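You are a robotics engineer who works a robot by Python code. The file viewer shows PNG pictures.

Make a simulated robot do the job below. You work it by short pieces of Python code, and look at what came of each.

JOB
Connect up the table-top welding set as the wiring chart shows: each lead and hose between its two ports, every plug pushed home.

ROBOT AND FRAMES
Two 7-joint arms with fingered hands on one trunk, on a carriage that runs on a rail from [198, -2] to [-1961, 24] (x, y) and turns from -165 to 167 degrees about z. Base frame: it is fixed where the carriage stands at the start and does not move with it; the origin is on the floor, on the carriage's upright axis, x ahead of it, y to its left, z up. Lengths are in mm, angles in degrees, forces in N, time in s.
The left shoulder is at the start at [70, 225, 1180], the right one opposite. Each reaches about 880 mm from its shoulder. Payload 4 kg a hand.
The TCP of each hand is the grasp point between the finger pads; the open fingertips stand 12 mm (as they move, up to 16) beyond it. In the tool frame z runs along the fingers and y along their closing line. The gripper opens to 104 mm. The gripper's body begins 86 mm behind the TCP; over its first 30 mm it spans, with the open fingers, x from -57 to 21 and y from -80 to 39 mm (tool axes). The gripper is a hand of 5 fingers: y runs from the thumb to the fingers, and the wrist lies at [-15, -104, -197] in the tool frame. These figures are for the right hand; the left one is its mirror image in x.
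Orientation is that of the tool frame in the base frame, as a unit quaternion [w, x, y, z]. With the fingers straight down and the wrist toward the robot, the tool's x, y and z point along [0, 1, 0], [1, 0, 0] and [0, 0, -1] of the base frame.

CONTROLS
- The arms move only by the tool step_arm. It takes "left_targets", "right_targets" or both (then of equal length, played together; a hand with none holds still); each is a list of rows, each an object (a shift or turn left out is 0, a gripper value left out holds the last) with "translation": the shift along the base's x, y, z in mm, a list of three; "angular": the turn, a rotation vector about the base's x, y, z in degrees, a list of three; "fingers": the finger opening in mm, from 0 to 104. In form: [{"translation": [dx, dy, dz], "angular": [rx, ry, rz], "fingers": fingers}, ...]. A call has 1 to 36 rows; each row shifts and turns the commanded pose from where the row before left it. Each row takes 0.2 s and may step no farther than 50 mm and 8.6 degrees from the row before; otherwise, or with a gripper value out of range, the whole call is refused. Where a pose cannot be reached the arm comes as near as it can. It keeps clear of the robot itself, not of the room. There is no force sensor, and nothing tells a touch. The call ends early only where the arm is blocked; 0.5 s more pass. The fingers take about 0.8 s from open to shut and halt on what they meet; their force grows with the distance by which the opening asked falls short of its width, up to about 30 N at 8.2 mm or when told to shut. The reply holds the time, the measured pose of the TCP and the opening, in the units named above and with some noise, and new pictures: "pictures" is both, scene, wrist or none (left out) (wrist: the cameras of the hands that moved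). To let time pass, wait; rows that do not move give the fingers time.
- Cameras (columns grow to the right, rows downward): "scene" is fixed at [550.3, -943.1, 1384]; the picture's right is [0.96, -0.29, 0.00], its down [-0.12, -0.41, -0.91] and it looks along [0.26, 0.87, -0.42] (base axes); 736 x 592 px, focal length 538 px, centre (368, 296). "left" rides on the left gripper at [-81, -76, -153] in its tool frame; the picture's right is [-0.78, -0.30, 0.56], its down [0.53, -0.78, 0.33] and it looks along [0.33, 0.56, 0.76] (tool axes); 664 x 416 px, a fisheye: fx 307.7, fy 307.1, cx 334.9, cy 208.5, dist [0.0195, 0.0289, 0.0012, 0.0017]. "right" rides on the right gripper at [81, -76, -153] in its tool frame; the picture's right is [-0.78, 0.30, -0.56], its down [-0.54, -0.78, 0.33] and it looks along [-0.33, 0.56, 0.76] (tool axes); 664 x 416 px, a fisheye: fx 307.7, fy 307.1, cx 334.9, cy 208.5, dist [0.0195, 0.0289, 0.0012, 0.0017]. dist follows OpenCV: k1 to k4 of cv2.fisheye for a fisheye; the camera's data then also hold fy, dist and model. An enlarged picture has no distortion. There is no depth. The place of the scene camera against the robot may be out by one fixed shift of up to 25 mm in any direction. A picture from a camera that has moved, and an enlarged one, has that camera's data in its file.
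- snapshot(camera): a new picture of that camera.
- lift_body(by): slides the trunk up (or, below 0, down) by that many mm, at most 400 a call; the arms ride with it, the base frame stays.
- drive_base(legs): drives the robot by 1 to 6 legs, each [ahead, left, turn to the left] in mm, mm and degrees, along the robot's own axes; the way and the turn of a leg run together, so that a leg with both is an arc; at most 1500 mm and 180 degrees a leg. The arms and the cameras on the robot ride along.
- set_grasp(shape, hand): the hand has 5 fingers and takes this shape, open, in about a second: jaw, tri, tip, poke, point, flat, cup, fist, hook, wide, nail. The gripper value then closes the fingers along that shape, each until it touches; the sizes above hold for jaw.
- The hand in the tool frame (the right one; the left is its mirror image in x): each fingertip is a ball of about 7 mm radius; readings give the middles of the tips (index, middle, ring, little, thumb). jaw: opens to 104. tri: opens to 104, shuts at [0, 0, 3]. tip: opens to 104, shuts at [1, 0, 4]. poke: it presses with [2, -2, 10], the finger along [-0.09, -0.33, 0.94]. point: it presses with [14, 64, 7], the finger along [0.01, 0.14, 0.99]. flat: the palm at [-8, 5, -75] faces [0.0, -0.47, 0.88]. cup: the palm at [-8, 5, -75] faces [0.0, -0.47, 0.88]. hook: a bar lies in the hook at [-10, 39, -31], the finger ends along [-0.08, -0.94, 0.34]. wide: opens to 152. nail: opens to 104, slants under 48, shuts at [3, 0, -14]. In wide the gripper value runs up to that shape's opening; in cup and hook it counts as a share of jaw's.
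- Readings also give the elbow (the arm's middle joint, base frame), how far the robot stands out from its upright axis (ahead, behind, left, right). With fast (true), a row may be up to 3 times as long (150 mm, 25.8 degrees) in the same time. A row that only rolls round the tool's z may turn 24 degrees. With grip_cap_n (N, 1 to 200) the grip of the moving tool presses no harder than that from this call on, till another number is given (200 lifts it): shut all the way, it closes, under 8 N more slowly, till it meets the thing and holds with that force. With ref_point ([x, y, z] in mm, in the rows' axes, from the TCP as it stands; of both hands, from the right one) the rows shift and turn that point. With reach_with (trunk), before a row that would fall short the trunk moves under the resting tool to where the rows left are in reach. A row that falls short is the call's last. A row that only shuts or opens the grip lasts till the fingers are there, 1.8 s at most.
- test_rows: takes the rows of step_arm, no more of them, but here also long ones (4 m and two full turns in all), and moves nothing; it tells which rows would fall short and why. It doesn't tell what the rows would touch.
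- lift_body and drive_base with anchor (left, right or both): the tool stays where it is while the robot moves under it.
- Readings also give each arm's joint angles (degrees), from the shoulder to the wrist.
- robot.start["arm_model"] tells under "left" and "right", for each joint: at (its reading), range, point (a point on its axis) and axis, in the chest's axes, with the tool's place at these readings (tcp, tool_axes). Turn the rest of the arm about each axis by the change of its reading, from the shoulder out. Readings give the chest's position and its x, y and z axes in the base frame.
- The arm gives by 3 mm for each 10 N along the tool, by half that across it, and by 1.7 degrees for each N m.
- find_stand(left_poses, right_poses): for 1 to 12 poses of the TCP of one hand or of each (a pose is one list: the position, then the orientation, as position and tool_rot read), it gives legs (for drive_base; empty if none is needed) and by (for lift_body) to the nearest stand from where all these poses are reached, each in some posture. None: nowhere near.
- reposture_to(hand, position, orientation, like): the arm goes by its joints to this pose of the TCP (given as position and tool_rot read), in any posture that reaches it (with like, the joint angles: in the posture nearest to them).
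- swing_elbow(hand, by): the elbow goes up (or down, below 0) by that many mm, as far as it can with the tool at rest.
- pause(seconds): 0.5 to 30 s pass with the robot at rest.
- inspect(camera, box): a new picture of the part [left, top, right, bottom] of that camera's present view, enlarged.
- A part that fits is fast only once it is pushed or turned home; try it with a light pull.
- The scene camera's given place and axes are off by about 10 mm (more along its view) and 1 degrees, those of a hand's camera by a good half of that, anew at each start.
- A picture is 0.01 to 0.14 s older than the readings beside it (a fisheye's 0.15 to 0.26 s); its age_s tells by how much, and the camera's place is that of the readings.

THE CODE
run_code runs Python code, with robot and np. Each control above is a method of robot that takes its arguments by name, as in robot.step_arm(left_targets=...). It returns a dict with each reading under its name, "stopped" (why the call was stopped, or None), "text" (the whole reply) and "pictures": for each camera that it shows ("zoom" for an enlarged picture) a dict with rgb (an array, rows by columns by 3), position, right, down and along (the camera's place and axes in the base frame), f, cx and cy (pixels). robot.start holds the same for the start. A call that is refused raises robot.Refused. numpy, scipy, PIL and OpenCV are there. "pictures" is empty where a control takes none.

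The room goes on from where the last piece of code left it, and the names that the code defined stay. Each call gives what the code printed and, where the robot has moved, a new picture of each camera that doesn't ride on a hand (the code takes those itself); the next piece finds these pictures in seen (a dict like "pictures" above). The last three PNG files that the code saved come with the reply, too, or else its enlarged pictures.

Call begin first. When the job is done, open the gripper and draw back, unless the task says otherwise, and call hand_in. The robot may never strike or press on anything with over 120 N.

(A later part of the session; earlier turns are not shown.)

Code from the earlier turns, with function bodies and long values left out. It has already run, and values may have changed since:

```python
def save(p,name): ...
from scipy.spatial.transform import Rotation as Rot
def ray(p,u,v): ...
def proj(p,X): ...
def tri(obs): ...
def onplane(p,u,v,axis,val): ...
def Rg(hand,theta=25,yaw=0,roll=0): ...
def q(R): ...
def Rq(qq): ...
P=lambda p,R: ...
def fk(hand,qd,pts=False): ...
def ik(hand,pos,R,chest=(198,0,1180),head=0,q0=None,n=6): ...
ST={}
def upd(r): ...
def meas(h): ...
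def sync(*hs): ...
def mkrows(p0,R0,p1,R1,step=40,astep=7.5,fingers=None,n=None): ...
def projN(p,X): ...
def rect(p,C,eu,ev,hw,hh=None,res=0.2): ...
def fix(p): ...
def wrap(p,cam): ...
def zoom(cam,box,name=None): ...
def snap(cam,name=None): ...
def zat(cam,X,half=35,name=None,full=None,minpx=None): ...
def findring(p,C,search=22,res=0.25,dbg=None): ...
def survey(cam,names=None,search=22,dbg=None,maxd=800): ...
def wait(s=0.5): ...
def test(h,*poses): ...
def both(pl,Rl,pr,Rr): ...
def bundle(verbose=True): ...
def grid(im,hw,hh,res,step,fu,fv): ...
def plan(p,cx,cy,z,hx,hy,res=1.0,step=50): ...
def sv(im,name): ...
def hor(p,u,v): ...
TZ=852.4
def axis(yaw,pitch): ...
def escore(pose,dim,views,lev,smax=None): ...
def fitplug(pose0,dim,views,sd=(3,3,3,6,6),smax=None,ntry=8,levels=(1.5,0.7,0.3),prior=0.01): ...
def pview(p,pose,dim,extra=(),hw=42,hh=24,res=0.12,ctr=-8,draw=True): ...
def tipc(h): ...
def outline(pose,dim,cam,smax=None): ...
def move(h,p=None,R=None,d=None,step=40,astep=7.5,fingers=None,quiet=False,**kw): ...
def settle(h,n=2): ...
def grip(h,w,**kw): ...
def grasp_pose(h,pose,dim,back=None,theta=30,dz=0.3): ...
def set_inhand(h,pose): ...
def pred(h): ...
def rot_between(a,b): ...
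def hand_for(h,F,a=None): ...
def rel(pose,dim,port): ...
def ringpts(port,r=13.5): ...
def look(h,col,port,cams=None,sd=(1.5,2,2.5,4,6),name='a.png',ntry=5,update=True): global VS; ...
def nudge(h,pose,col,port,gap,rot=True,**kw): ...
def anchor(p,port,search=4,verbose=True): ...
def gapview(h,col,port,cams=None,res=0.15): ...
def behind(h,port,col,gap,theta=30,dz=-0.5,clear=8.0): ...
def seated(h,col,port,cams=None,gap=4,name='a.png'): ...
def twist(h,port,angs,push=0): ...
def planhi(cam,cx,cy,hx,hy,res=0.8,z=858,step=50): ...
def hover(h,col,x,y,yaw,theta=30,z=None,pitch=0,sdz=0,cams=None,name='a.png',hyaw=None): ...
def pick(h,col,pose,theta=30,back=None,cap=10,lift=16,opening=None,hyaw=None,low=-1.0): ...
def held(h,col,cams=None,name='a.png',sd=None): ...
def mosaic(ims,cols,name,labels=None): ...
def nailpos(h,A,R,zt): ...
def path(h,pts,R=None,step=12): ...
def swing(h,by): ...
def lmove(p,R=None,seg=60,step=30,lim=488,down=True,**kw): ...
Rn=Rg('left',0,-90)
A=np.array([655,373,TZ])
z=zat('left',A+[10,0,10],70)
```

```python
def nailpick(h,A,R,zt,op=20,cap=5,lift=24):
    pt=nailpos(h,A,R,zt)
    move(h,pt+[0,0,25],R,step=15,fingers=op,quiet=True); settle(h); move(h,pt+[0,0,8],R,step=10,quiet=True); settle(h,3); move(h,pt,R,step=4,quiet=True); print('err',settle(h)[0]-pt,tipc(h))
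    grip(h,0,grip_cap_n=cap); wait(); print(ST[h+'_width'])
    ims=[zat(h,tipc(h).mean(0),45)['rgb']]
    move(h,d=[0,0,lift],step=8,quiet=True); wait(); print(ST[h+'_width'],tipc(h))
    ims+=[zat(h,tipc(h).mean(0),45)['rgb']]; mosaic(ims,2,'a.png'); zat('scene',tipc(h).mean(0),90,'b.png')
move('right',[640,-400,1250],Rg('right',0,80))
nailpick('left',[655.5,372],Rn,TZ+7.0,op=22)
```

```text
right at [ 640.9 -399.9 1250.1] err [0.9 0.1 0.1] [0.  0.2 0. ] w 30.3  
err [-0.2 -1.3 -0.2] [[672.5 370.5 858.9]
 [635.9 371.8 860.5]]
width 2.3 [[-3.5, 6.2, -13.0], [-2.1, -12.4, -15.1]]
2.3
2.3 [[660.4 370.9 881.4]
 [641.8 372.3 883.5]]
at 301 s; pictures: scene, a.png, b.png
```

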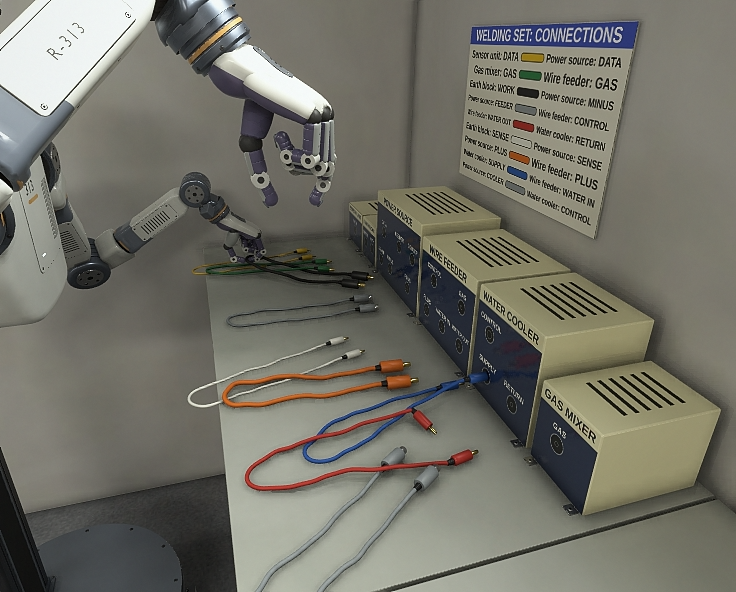

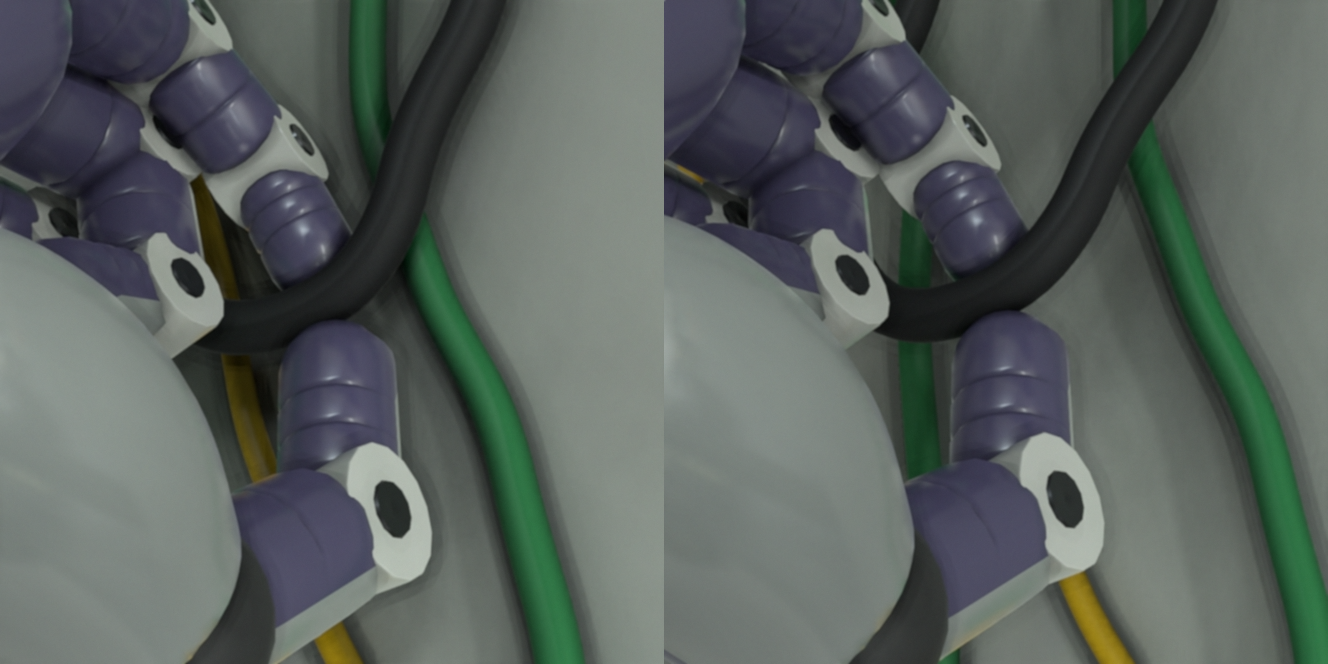

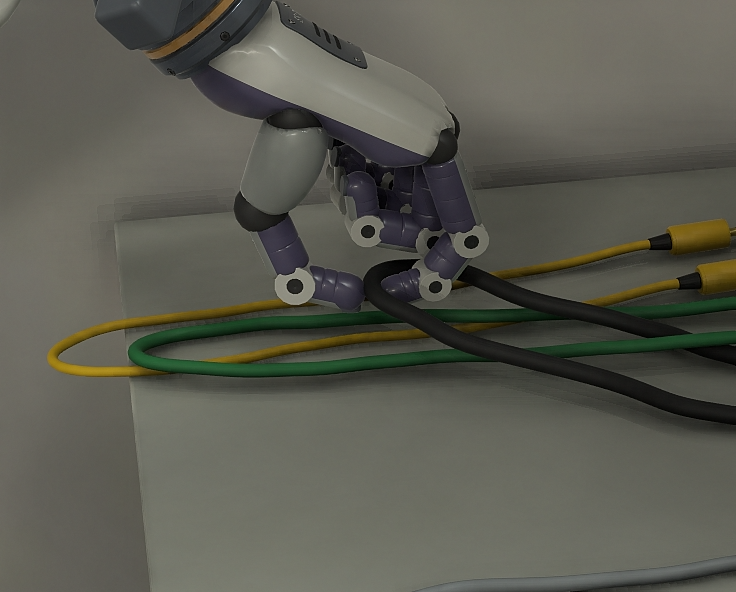

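```python
def lift(by):
    r=upd(robot.lift_body(by=by)); print('chest',ST['chest position'])
ims=[]
lmove(meas('left')[0]+[15,-10,60],step=12); ims.append(zoom('scene',[190,170,410,330])['rgb'])
lmove(meas('left')[0]+[25,-12,0],step=12); lift(60); lmove(meas('left')[0]+[35,-20,0],step=12); lift(50); wait(); ims.append(zoom('scene',[190,170,410,330])['rgb'])
mosaic(ims,2,'a.png'); print(meas('left')[0],ST['left_width'])
```

```text
left at [669.4 363.8 929. ] elbow [328.0, 426.1, 915.6]
left at [693.9 353.4 927.5] elbow [351.2, 420.7, 917.7]
chest [185.2, -1.8, 1239.3]
left at [728.6 333.6 987. ] elbow [382.1, 405.8, 982.9]
chest [184.6, -4.0, 1289.1]
[ 729.8  333.4 1037.9] 1.9
at 309 s; pictures: scene, a.png
```

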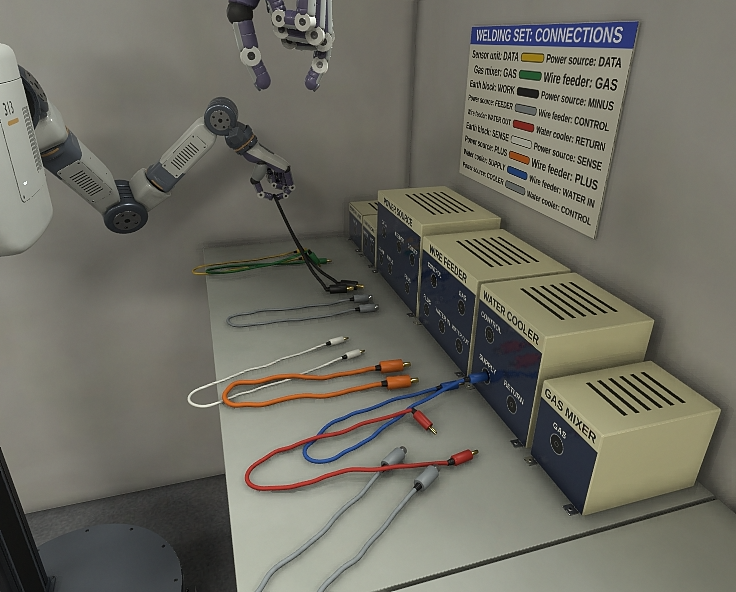

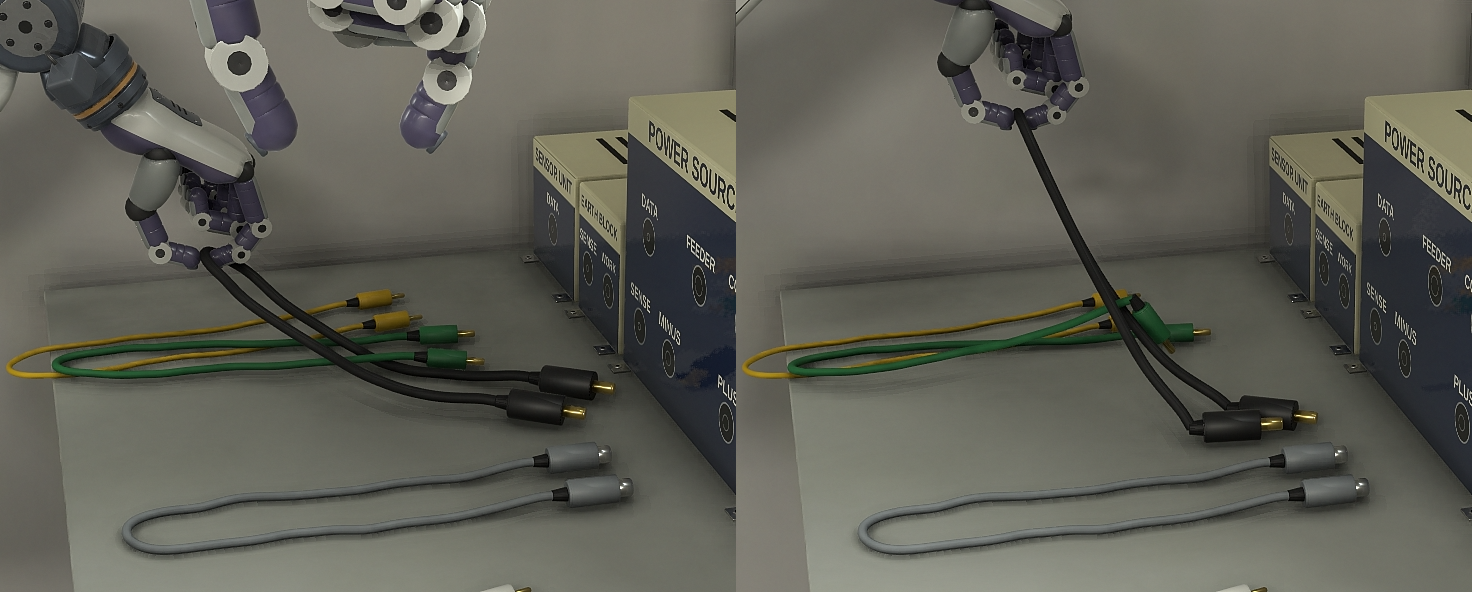

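```python
ims=[]
lmove(meas('left')[0]+[45,-30,0],step=12); lift(45); wait(); ims.append(zoom('scene',[190,140,440,330])['rgb'])
lmove(meas('left')[0]+[50,-50,10],step=12); wait(); ims.append(zoom('scene',[190,140,440,330])['rgb'])
mosaic(ims,2,'a.png'); print(meas('left')[0],ST['left_width'])
```

```text
left at [ 774.1  305.1 1037.7] elbow [421.5, 382.9, 1039.2]
chest [185.1, -2.5, 1334.8]
left at [ 825.2  254.4 1092.2] elbow [469.8, 345.1, 1101.9]
[ 825.4  254.1 1091.7] 2.3
at 316 s; pictures: scene, a.png
```

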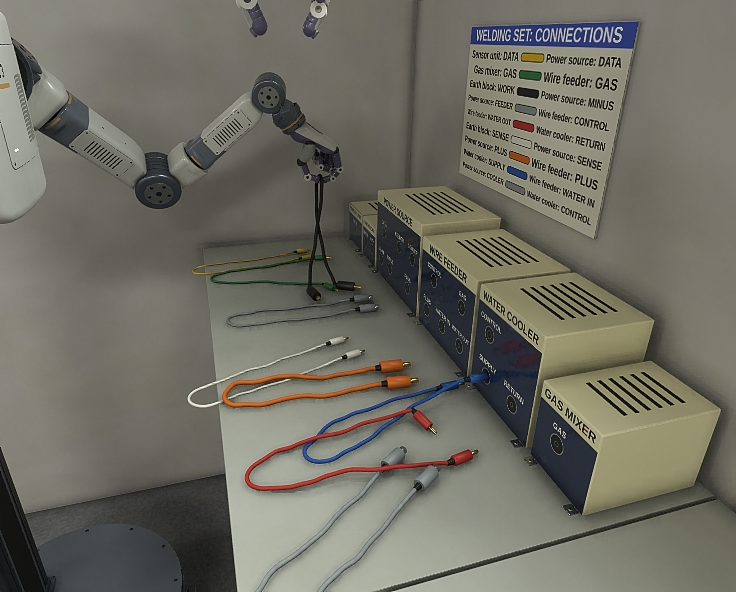

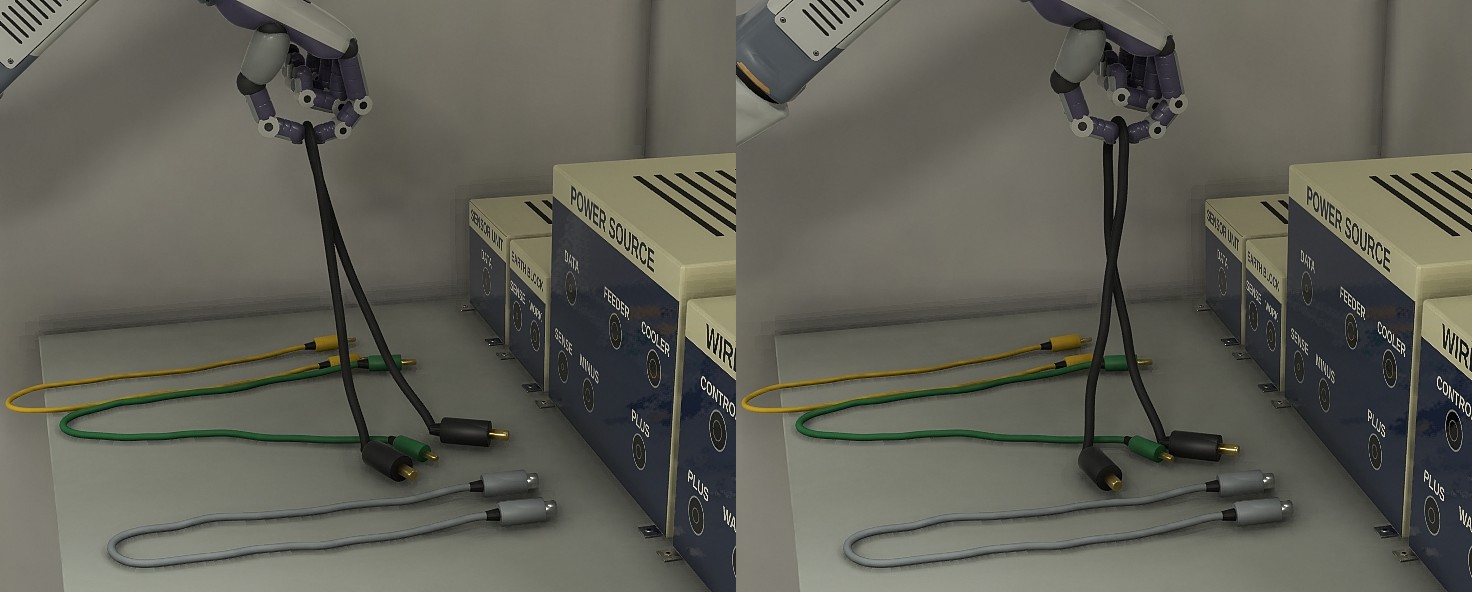

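```python
def lpath(pts,trunk=True,step=10):
    "left-hand path; the trunk takes the height changes in big steps so the elbow stays low"
    for p in pts:
        if not move('left',p,step=step,quiet=True): return False
        if ST['left_elbow'][1]>490: swing('left',-50)
    print('left at',meas('left')[0],'elbow',ST['left_elbow'],'w',ST['left_width']); return True
lift(100); lmove([905,150,1190],step=12); wait(2); a=zoom('scene',[230,100,480,350])['rgb']
print(test('left',([880,150,1125],Rn),([720,150,1040],Rn),([620,150,926],Rn),([595,150,866],Rn)))
sv(a,'a.png')
```

```text
chest [185.3, -3.0, 1434.6]
left at [ 903.3  151.  1190.3] elbow [535.2, 282.9, 1249.5]
every row is in reach
at 324 s; pictures: scene, a.png
```

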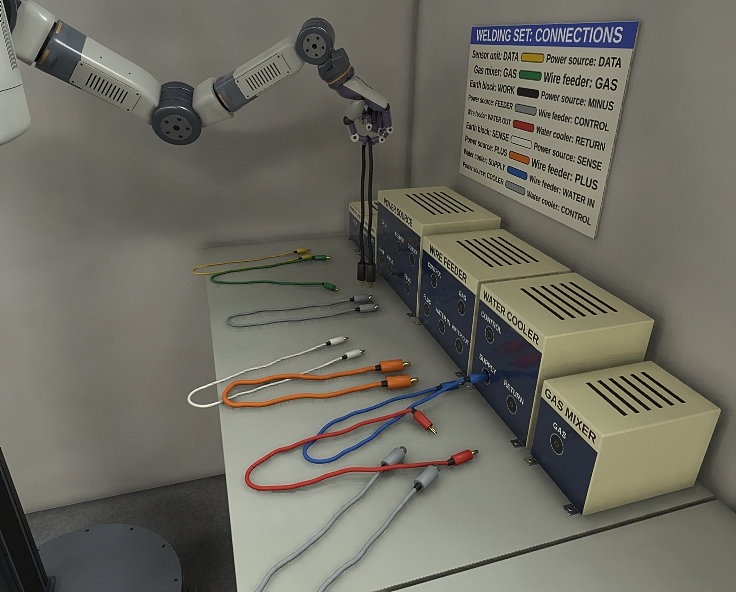

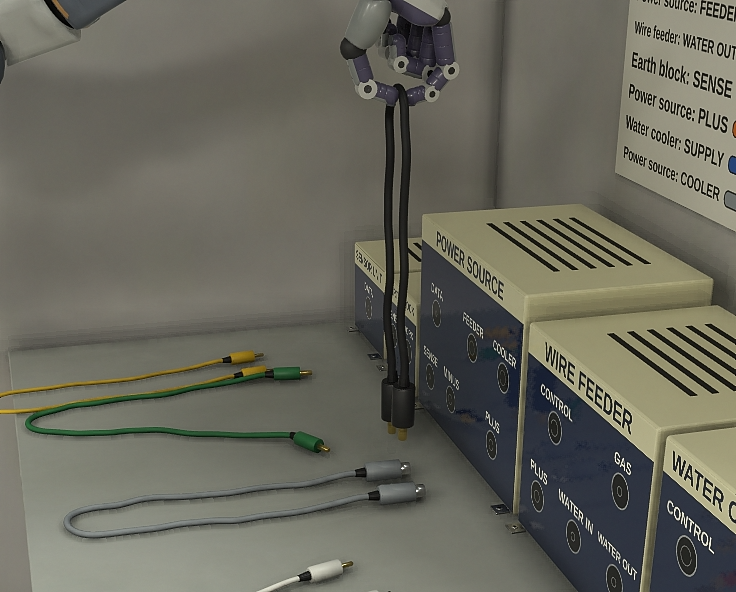

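```python
fs=snap('scene'); fl=snap('left')
sv(planhi('left',800,170,170,200,res=0.5),'a.png')
z=zat('scene',[905,150,900],80,full=fs); zl=zat('left',[905,150,900],80,full=fl); mosaic([z['rgb'],zl['rgb']],2,'b.png')
```

```text
at 330 s; pictures: a.png, b.png
```

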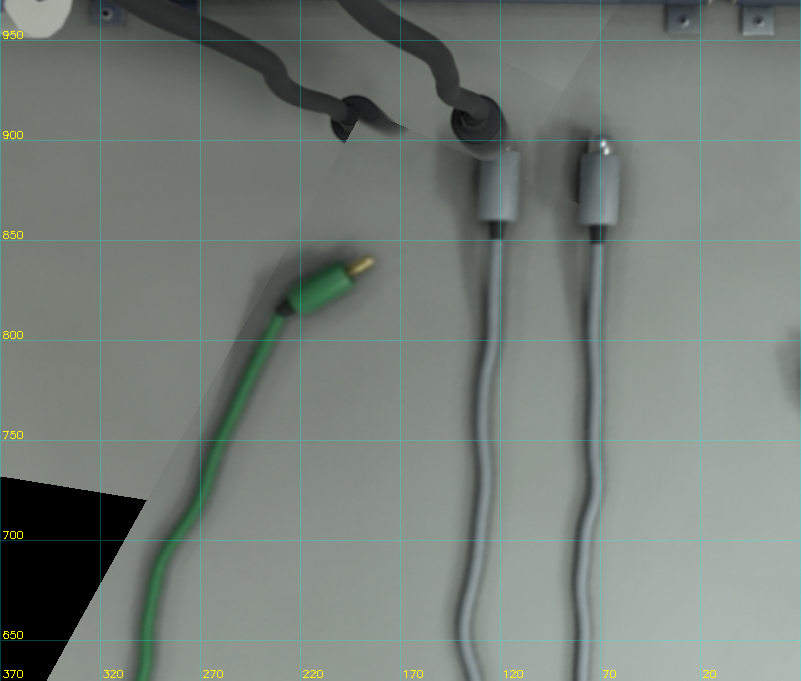

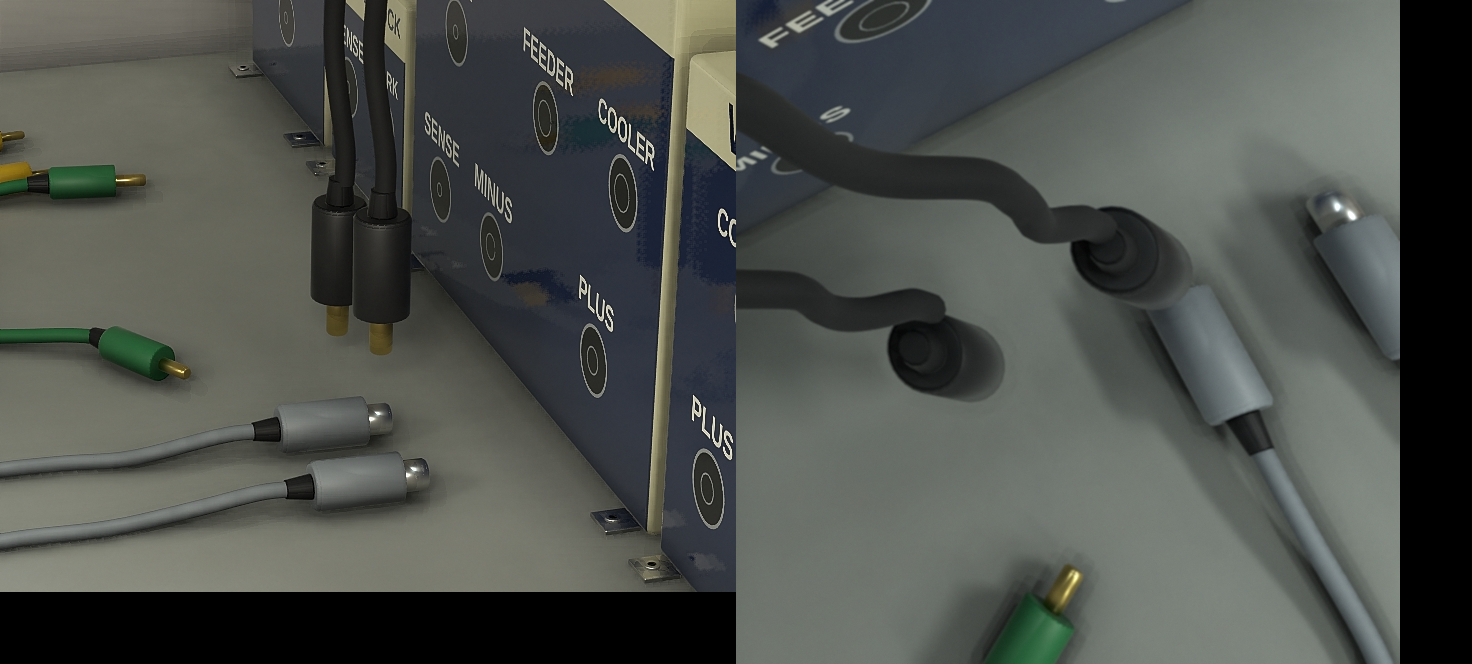

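```python
y=12
print(test('left',([890,y,1190],Rn),([840,y,1125],Rn),([700,y,1040],Rn),([590,y,926],Rn),([560,y,856],Rn)))
lmove([890,y,1190],step=12); wait(3)
fs=snap('scene'); fl=snap('left'); ZS=zat('scene',[890,y,900],80,full=fs); ZL=zat('left',[890,y,900],80,full=fl); mosaic([ZS['rgb'],ZL['rgb']],2,'b.png')
print([onplane(ZS,368,v,0,890) for v in (250,300,350)])
```

```text
every row is in reach
left at [ 890.1   12.6 1189.3] elbow [549.4, 206.5, 1265.4]
[array([890. ,  10.8, 918.6]), array([890. ,   9.5, 899.8]), array([890. ,   8.1, 880.8])]
at 342 s; pictures: scene, b.png
```

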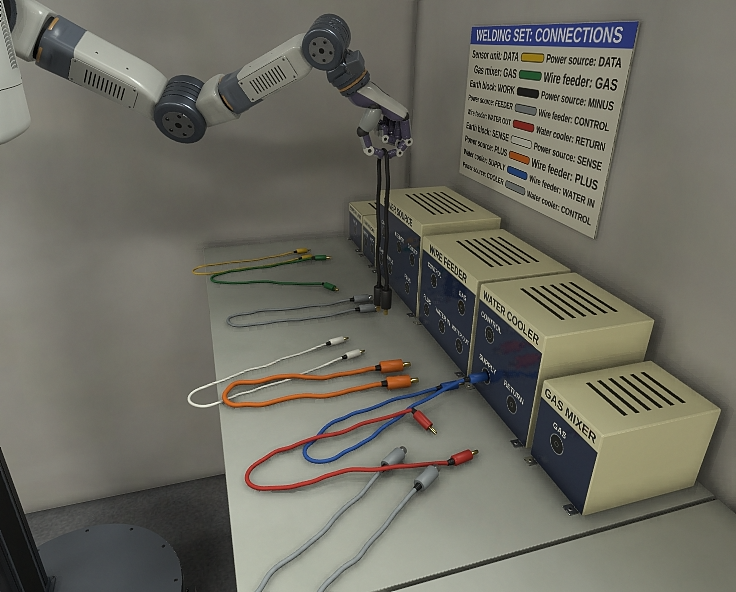

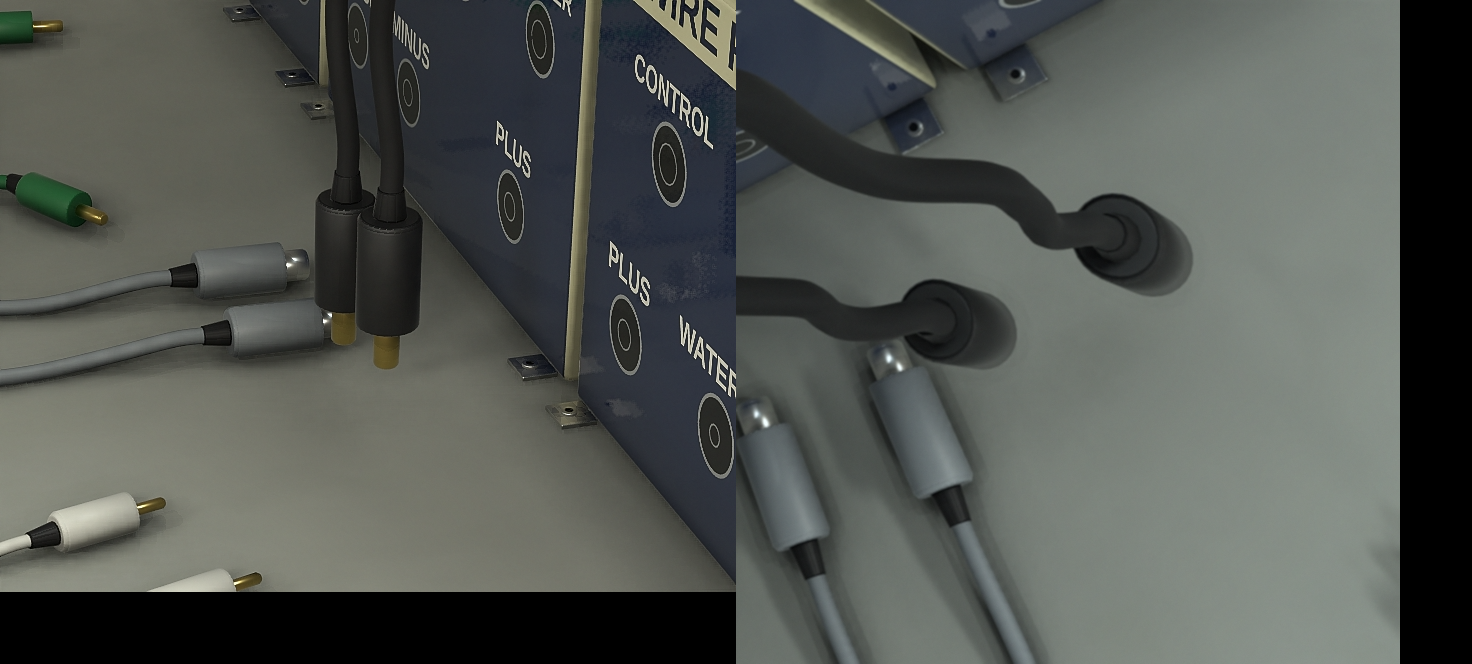

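```python
y=10
path('left',[[890,y,1168],[865,y,1153],[835,y,1128],[800,y,1098],[730,y,1072]],step=10); wait(); a=zoom('scene',[180,150,480,400])['rgb']
path('left',[[660,y,1028],[600,y,965],[565,y,910],[540,y,858]],step=12); wait(); b=zoom('scene',[180,150,480,400])['rgb']
mosaic([a,b],2,'a.png'); print(ST['left_elbow'])
```

```text
left at [ 729.4   10.  1073.6] err [-0.6  0.   1.6] w 2.1
left at [539.    9.1 855.1] err [-1.  -0.9 -2.9] w 2.1
[282.3, 300.0, 1104.2]
at 357 s; pictures: scene, a.png
```

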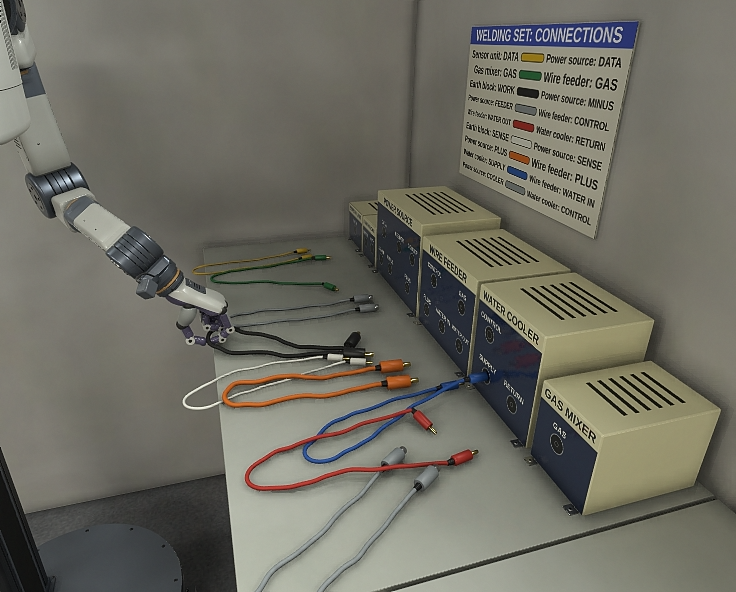

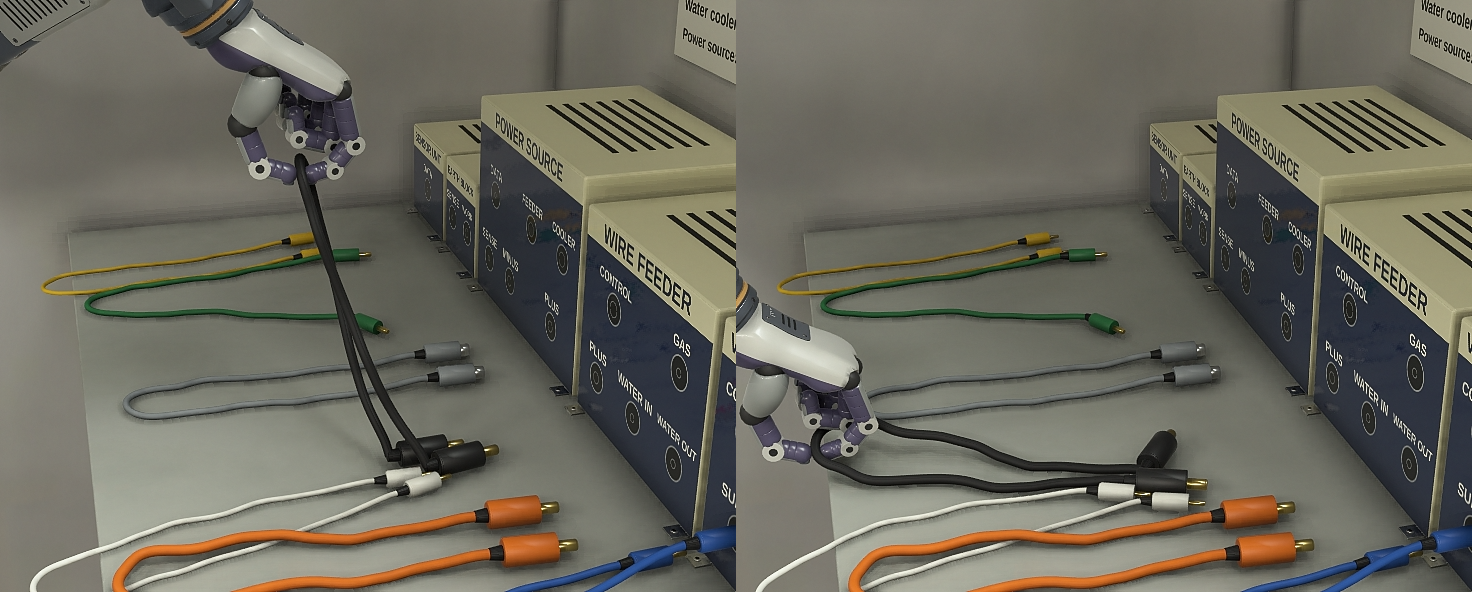

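```python
grip('left',28); wait(); move('left',d=[0,0,70],step=12)
lmove([680,200,1230],step=40); lift(-215); wait()
sv(planhi('left',720,120,260,400,res=0.7),'a.png'); print(meas('left')[0],ST['left_elbow'],ST['left_joint angles'])
```

```text
width 27.6 [[-2.5, 21.8, -13.5], [-1.7, -22.2, -14.5]]
left at [541.3  10.6 924.9] err [ 2.2  1.6 -0.2] [0. 0. 0.] w 27.6  
left at [ 679.2  201.1 1230.5] elbow [437.9, 413.4, 1220.3]
chest [184.0, -1.7, 1220.8]
[ 679.3  200.5 1015.8] [435.3, 412.8, 1005.5] [36.4, 35.6, -26.1, 129.2, 32.3, -108.0, 42.6]
at 370 s; pictures: scene, a.png
```

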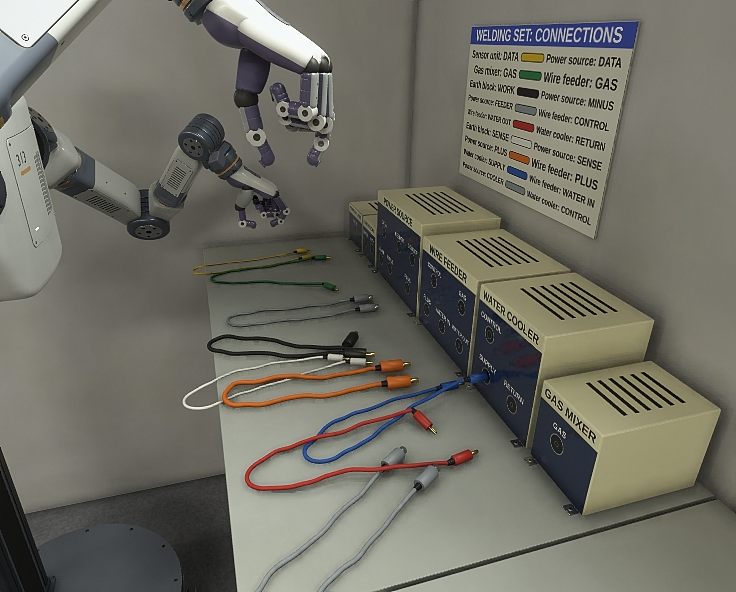

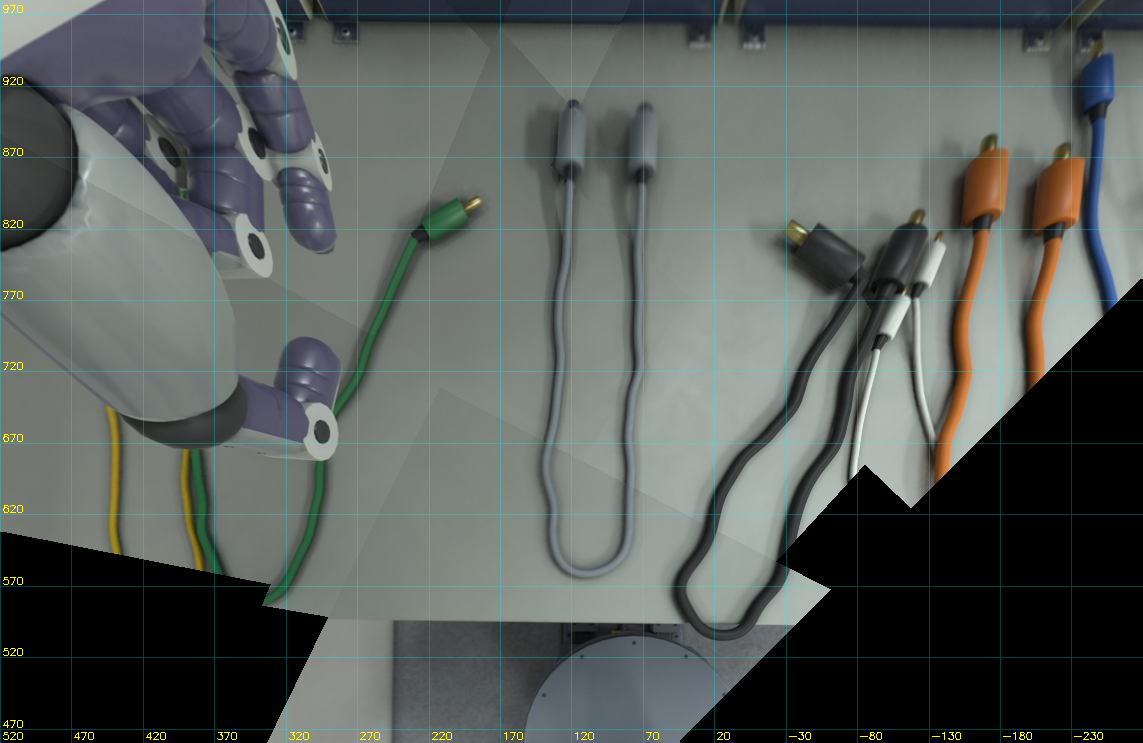

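```python
A=np.array([558,343,TZ]); grip('left',20)
lmove([640,260,940],Rn); lmove(nailpos('left',A,Rn,TZ+70),Rn); settle('left'); print(ST['left_joint angles'])
z=zat('left',A+[10,0,5],70); sv(plan(z,570,340,856,60,60,res=0.2,step=10),'a.png'); zat('scene',A+[30,0,20],130,'b.png');
```

```text
width 19.1 [[-3.0, 17.5, -12.5], [-2.2, -18.4, -15.1]]
left at [639.5 260.1 941. ] elbow [326.1, 482.2, 1015.2]
left elbow y 508.4
elbow [273.4, 457.8, 975.1] [0.3, 43.5, -1.3, 136.3, 32.8, -90.1, 30.5]
left at [557.8 345.5 910.9] elbow [169.4, 464.6, 998.5]
[-24.6, 44.2, 20.1, 139.4, 39.0, -77.8, 22.1]
at 378 s; pictures: scene, a.png, b.png
```

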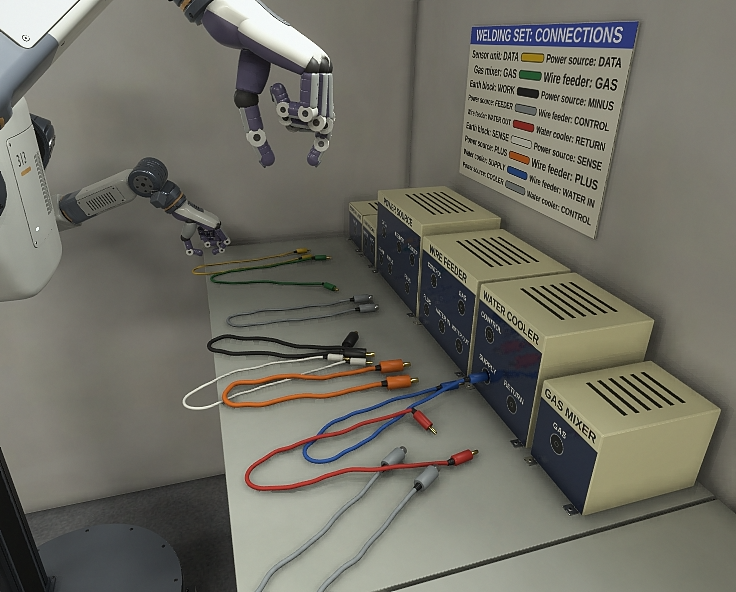

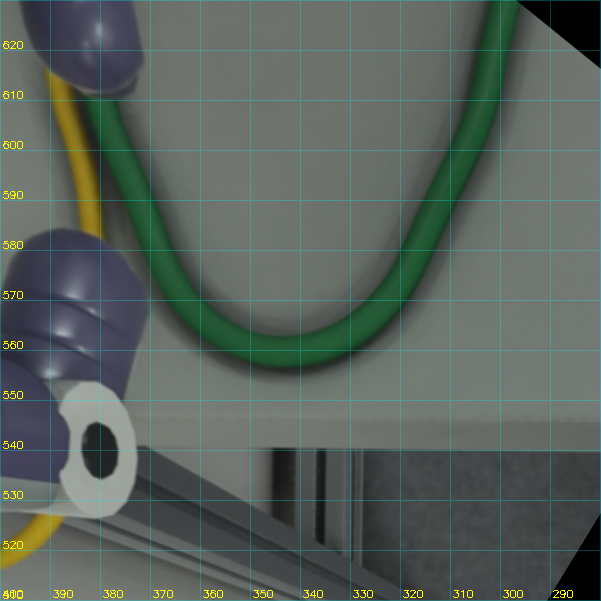

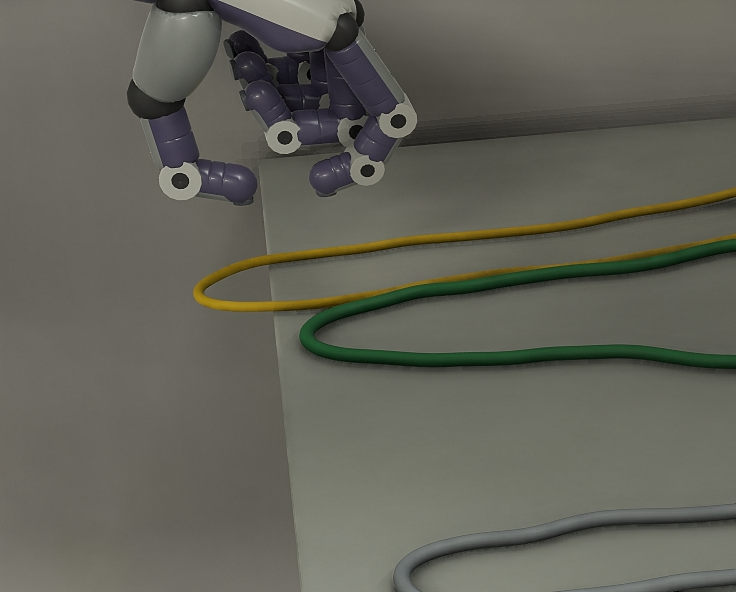

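```python
nailpick('left',[561.5,343],Rn,TZ+5.0,op=17); print(ST['left_elbow'])
```

```text
err [-1.5  0.5  0.8] [[576.2 343.4 858.2]
 [544.2 344.6 859. ]]
width 1.1 [[-4.1, 4.9, -14.0], [-1.8, -11.2, -14.4]]
1.0
0.7 [[565.9 341.3 880.2]
 [549.8 342.9 881.3]]
[158.4, 449.5, 986.3]
at 388 s; pictures: scene, a.png, b.png
```

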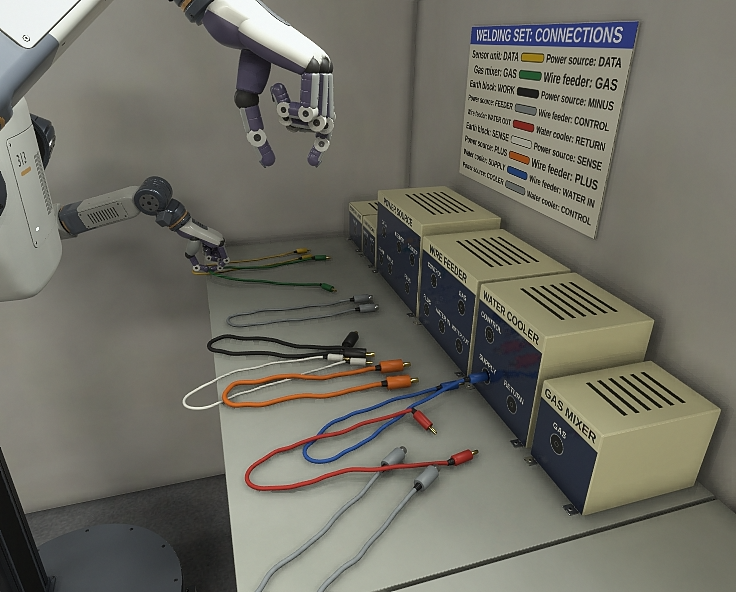

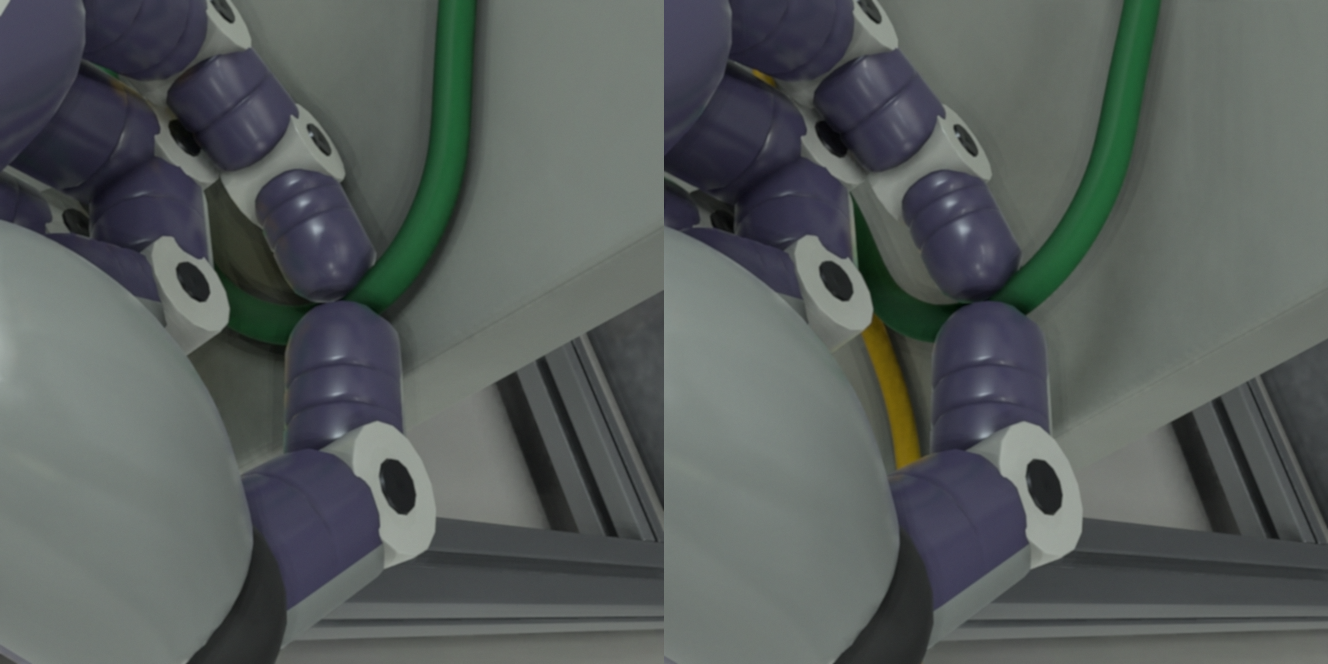

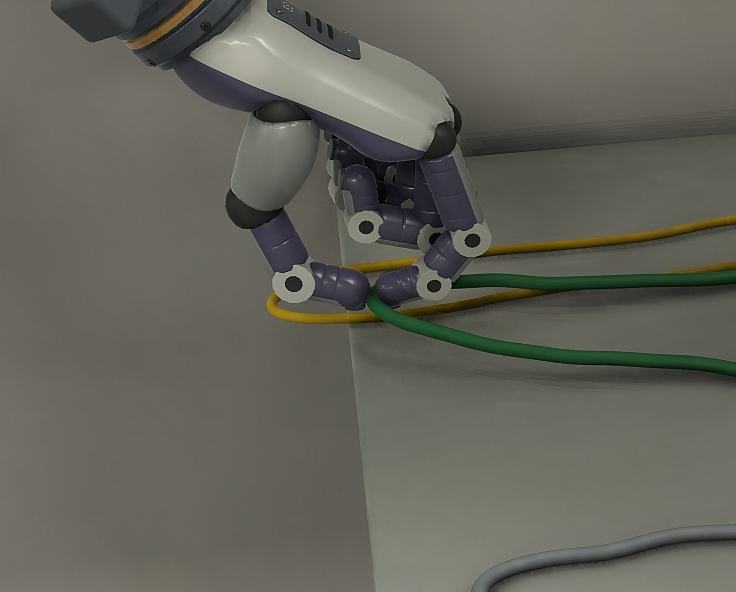

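```python
lift(70); lmove(meas('left')[0]+[25,-10,0],step=12); lift(60); lmove(meas('left')[0]+[45,-10,0],step=12); lift(50); lmove(meas('left')[0]+[50,-10,0],step=12); lift(40); wait()
a=zoom('scene',[170,100,450,330])['rgb']
lmove([760,300,1135],step=12); lmove([790,290,1230],step=12); wait(2); b=zoom('scene',[170,60,480,330])['rgb']
mosaic([a,b],2,'a.png'); print(ST['left_width'],ST['left_joint angles'])
```

```text
chest [185.1, -1.6, 1290.8]
left at [586.2 334.4 936.5] elbow [193.1, 451.4, 1044.4]
chest [183.2, -2.6, 1349.5]
left at [630.4 324.1 997.1] elbow [244.5, 446.3, 1093.3]
chest [184.0, -3.6, 1400.2]
left at [ 682.5  315.  1046.1] elbow [294.7, 430.8, 1134.1]
chest [184.7, -2.3, 1439.3]
left at [ 759.3  302.1 1133.9] elbow [386.0, 410.5, 1187.8]
left at [ 789.3  293.3 1229.9] elbow [456.0, 404.6, 1228.6]
0.7 [39.4, 32.7, -14.1, 103.6, 32.8, -96.3, 19.2]
at 407 s; pictures: scene, a.png
```

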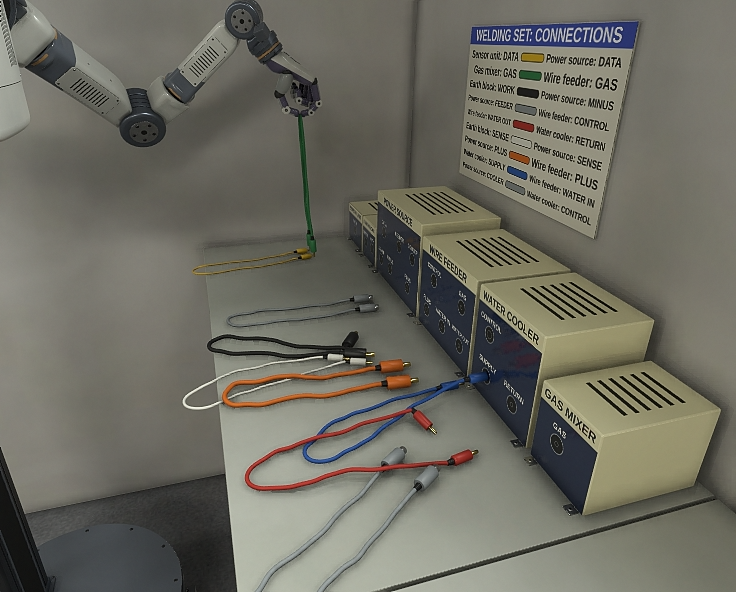

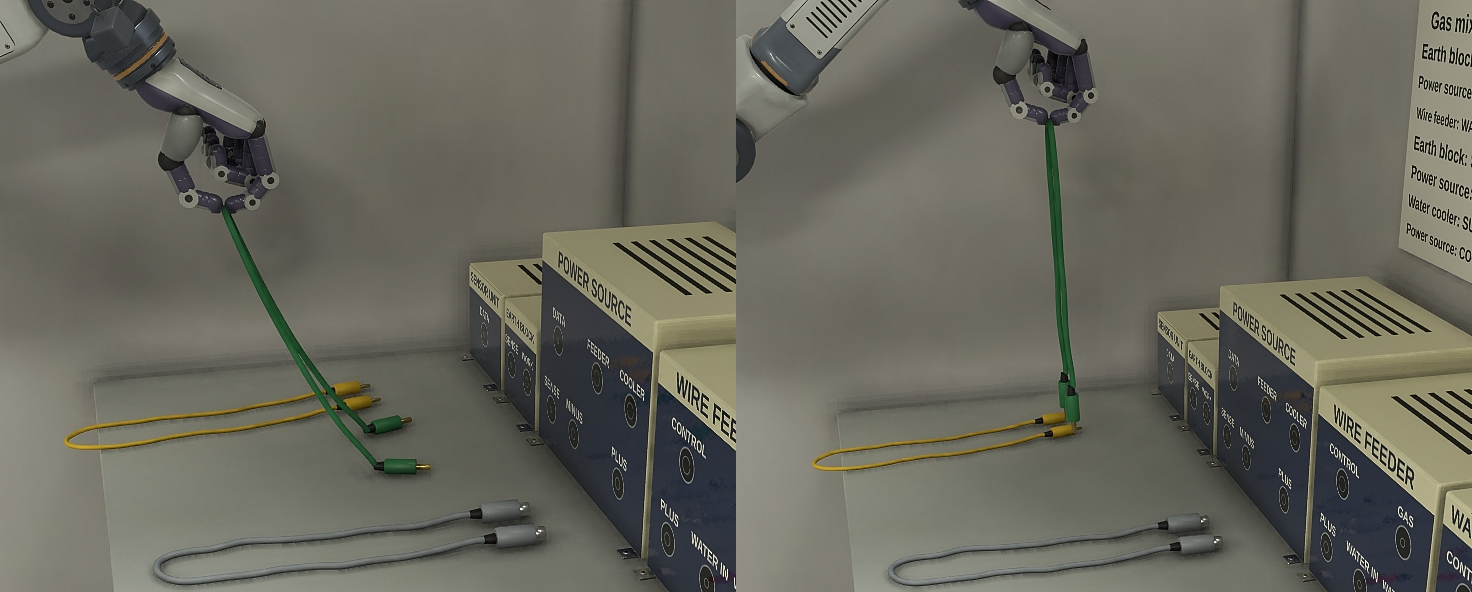

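```python
def turn(a,anchor=None,ahead=0):
    kw={'anchor':anchor} if anchor else {}
    r=upd(robot.drive_base(legs=[[ahead,0,a]],**kw)); print('base',ST['robot x, y, heading'],'L',meas('left')[0],ST['left_elbow'],'R',meas('right')[0],ST['right_elbow'])
    msgs=[l for l in r['text'].split('\n') if not any(l.startswith(s) for s in('t:','left_','right_','trunk travel','robot x','stands out','chest','left joints allow','right joints allow'))]
    if msgs: print(msgs)
path('left',[[780,30,1235]],step=14); turn(-35,'left'); print(ST['left_joint angles'])
path('left',[[780,-230,1235]],step=14); print(ST['left_joint angles'],ST['left_elbow'])
```

```text
left at [ 779.1   28.9 1234.7] err [-0.9 -1.1 -0.3] w 0.6
base [185.9, -5.7, -35.1] L [ 778.4   27.  1236. ] [615.7, 318.4, 1281.0] R [ 326.1 -591.8 1508.7] [-12.7, -535.8, 1507.3]
[25.0, 57.5, -12.9, 129.1, 36.8, -107.7, 64.7]
left at [ 781.4 -231.4 1232.4] err [ 1.4 -1.4 -2.6] w 0.6
[61.0, 23.6, -51.3, 96.5, 23.7, -111.6, 75.2] [673.7, 76.5, 1294.6]
at 425 s; pictures: scene
```

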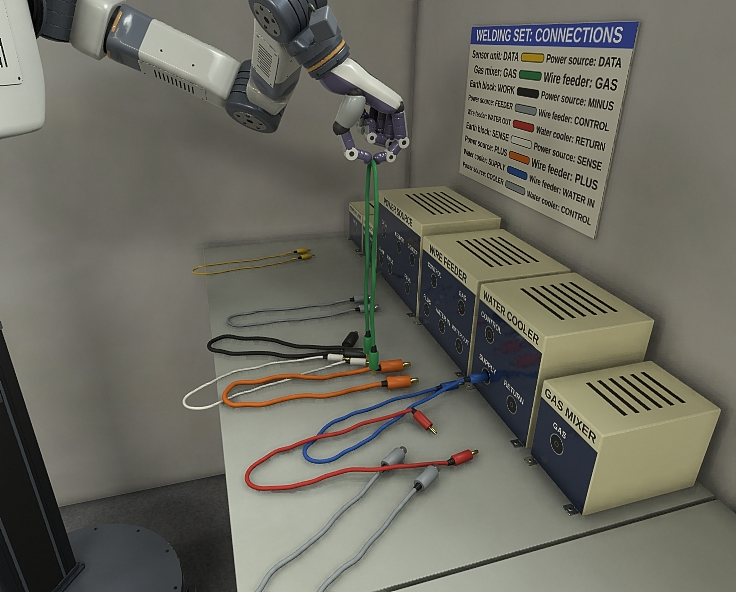

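```python
turn(-40,'left'); print(ST['left_joint angles'])
path('left',[[790,-430,1235]],step=14); print(ST['left_joint angles'],ST['left_elbow']); wait(1)
sv(planhi('left',760,-620,300,330,res=0.8),'a.png'); snap('left','b.png');
```

```text
base [184.5, -5.1, -75.2] L [ 780.1 -233.1 1233.4] [736.0, 85.4, 1524.1] R [ -87.4 -542.6 1509. ] [-308.4, -282.7, 1509.5]
[22.5, 105.7, -33.8, 127.6, 59.7, -84.2, 111.1]
left at [ 791.2 -429.5 1234.4] err [ 1.2  0.5 -0.6] w 0.5
[50.9, 53.5, -34.6, 93.6, 27.9, -112.6, 83.6] [721.1, -113.0, 1319.9]
at 442 s; pictures: scene, a.png, b.png
```

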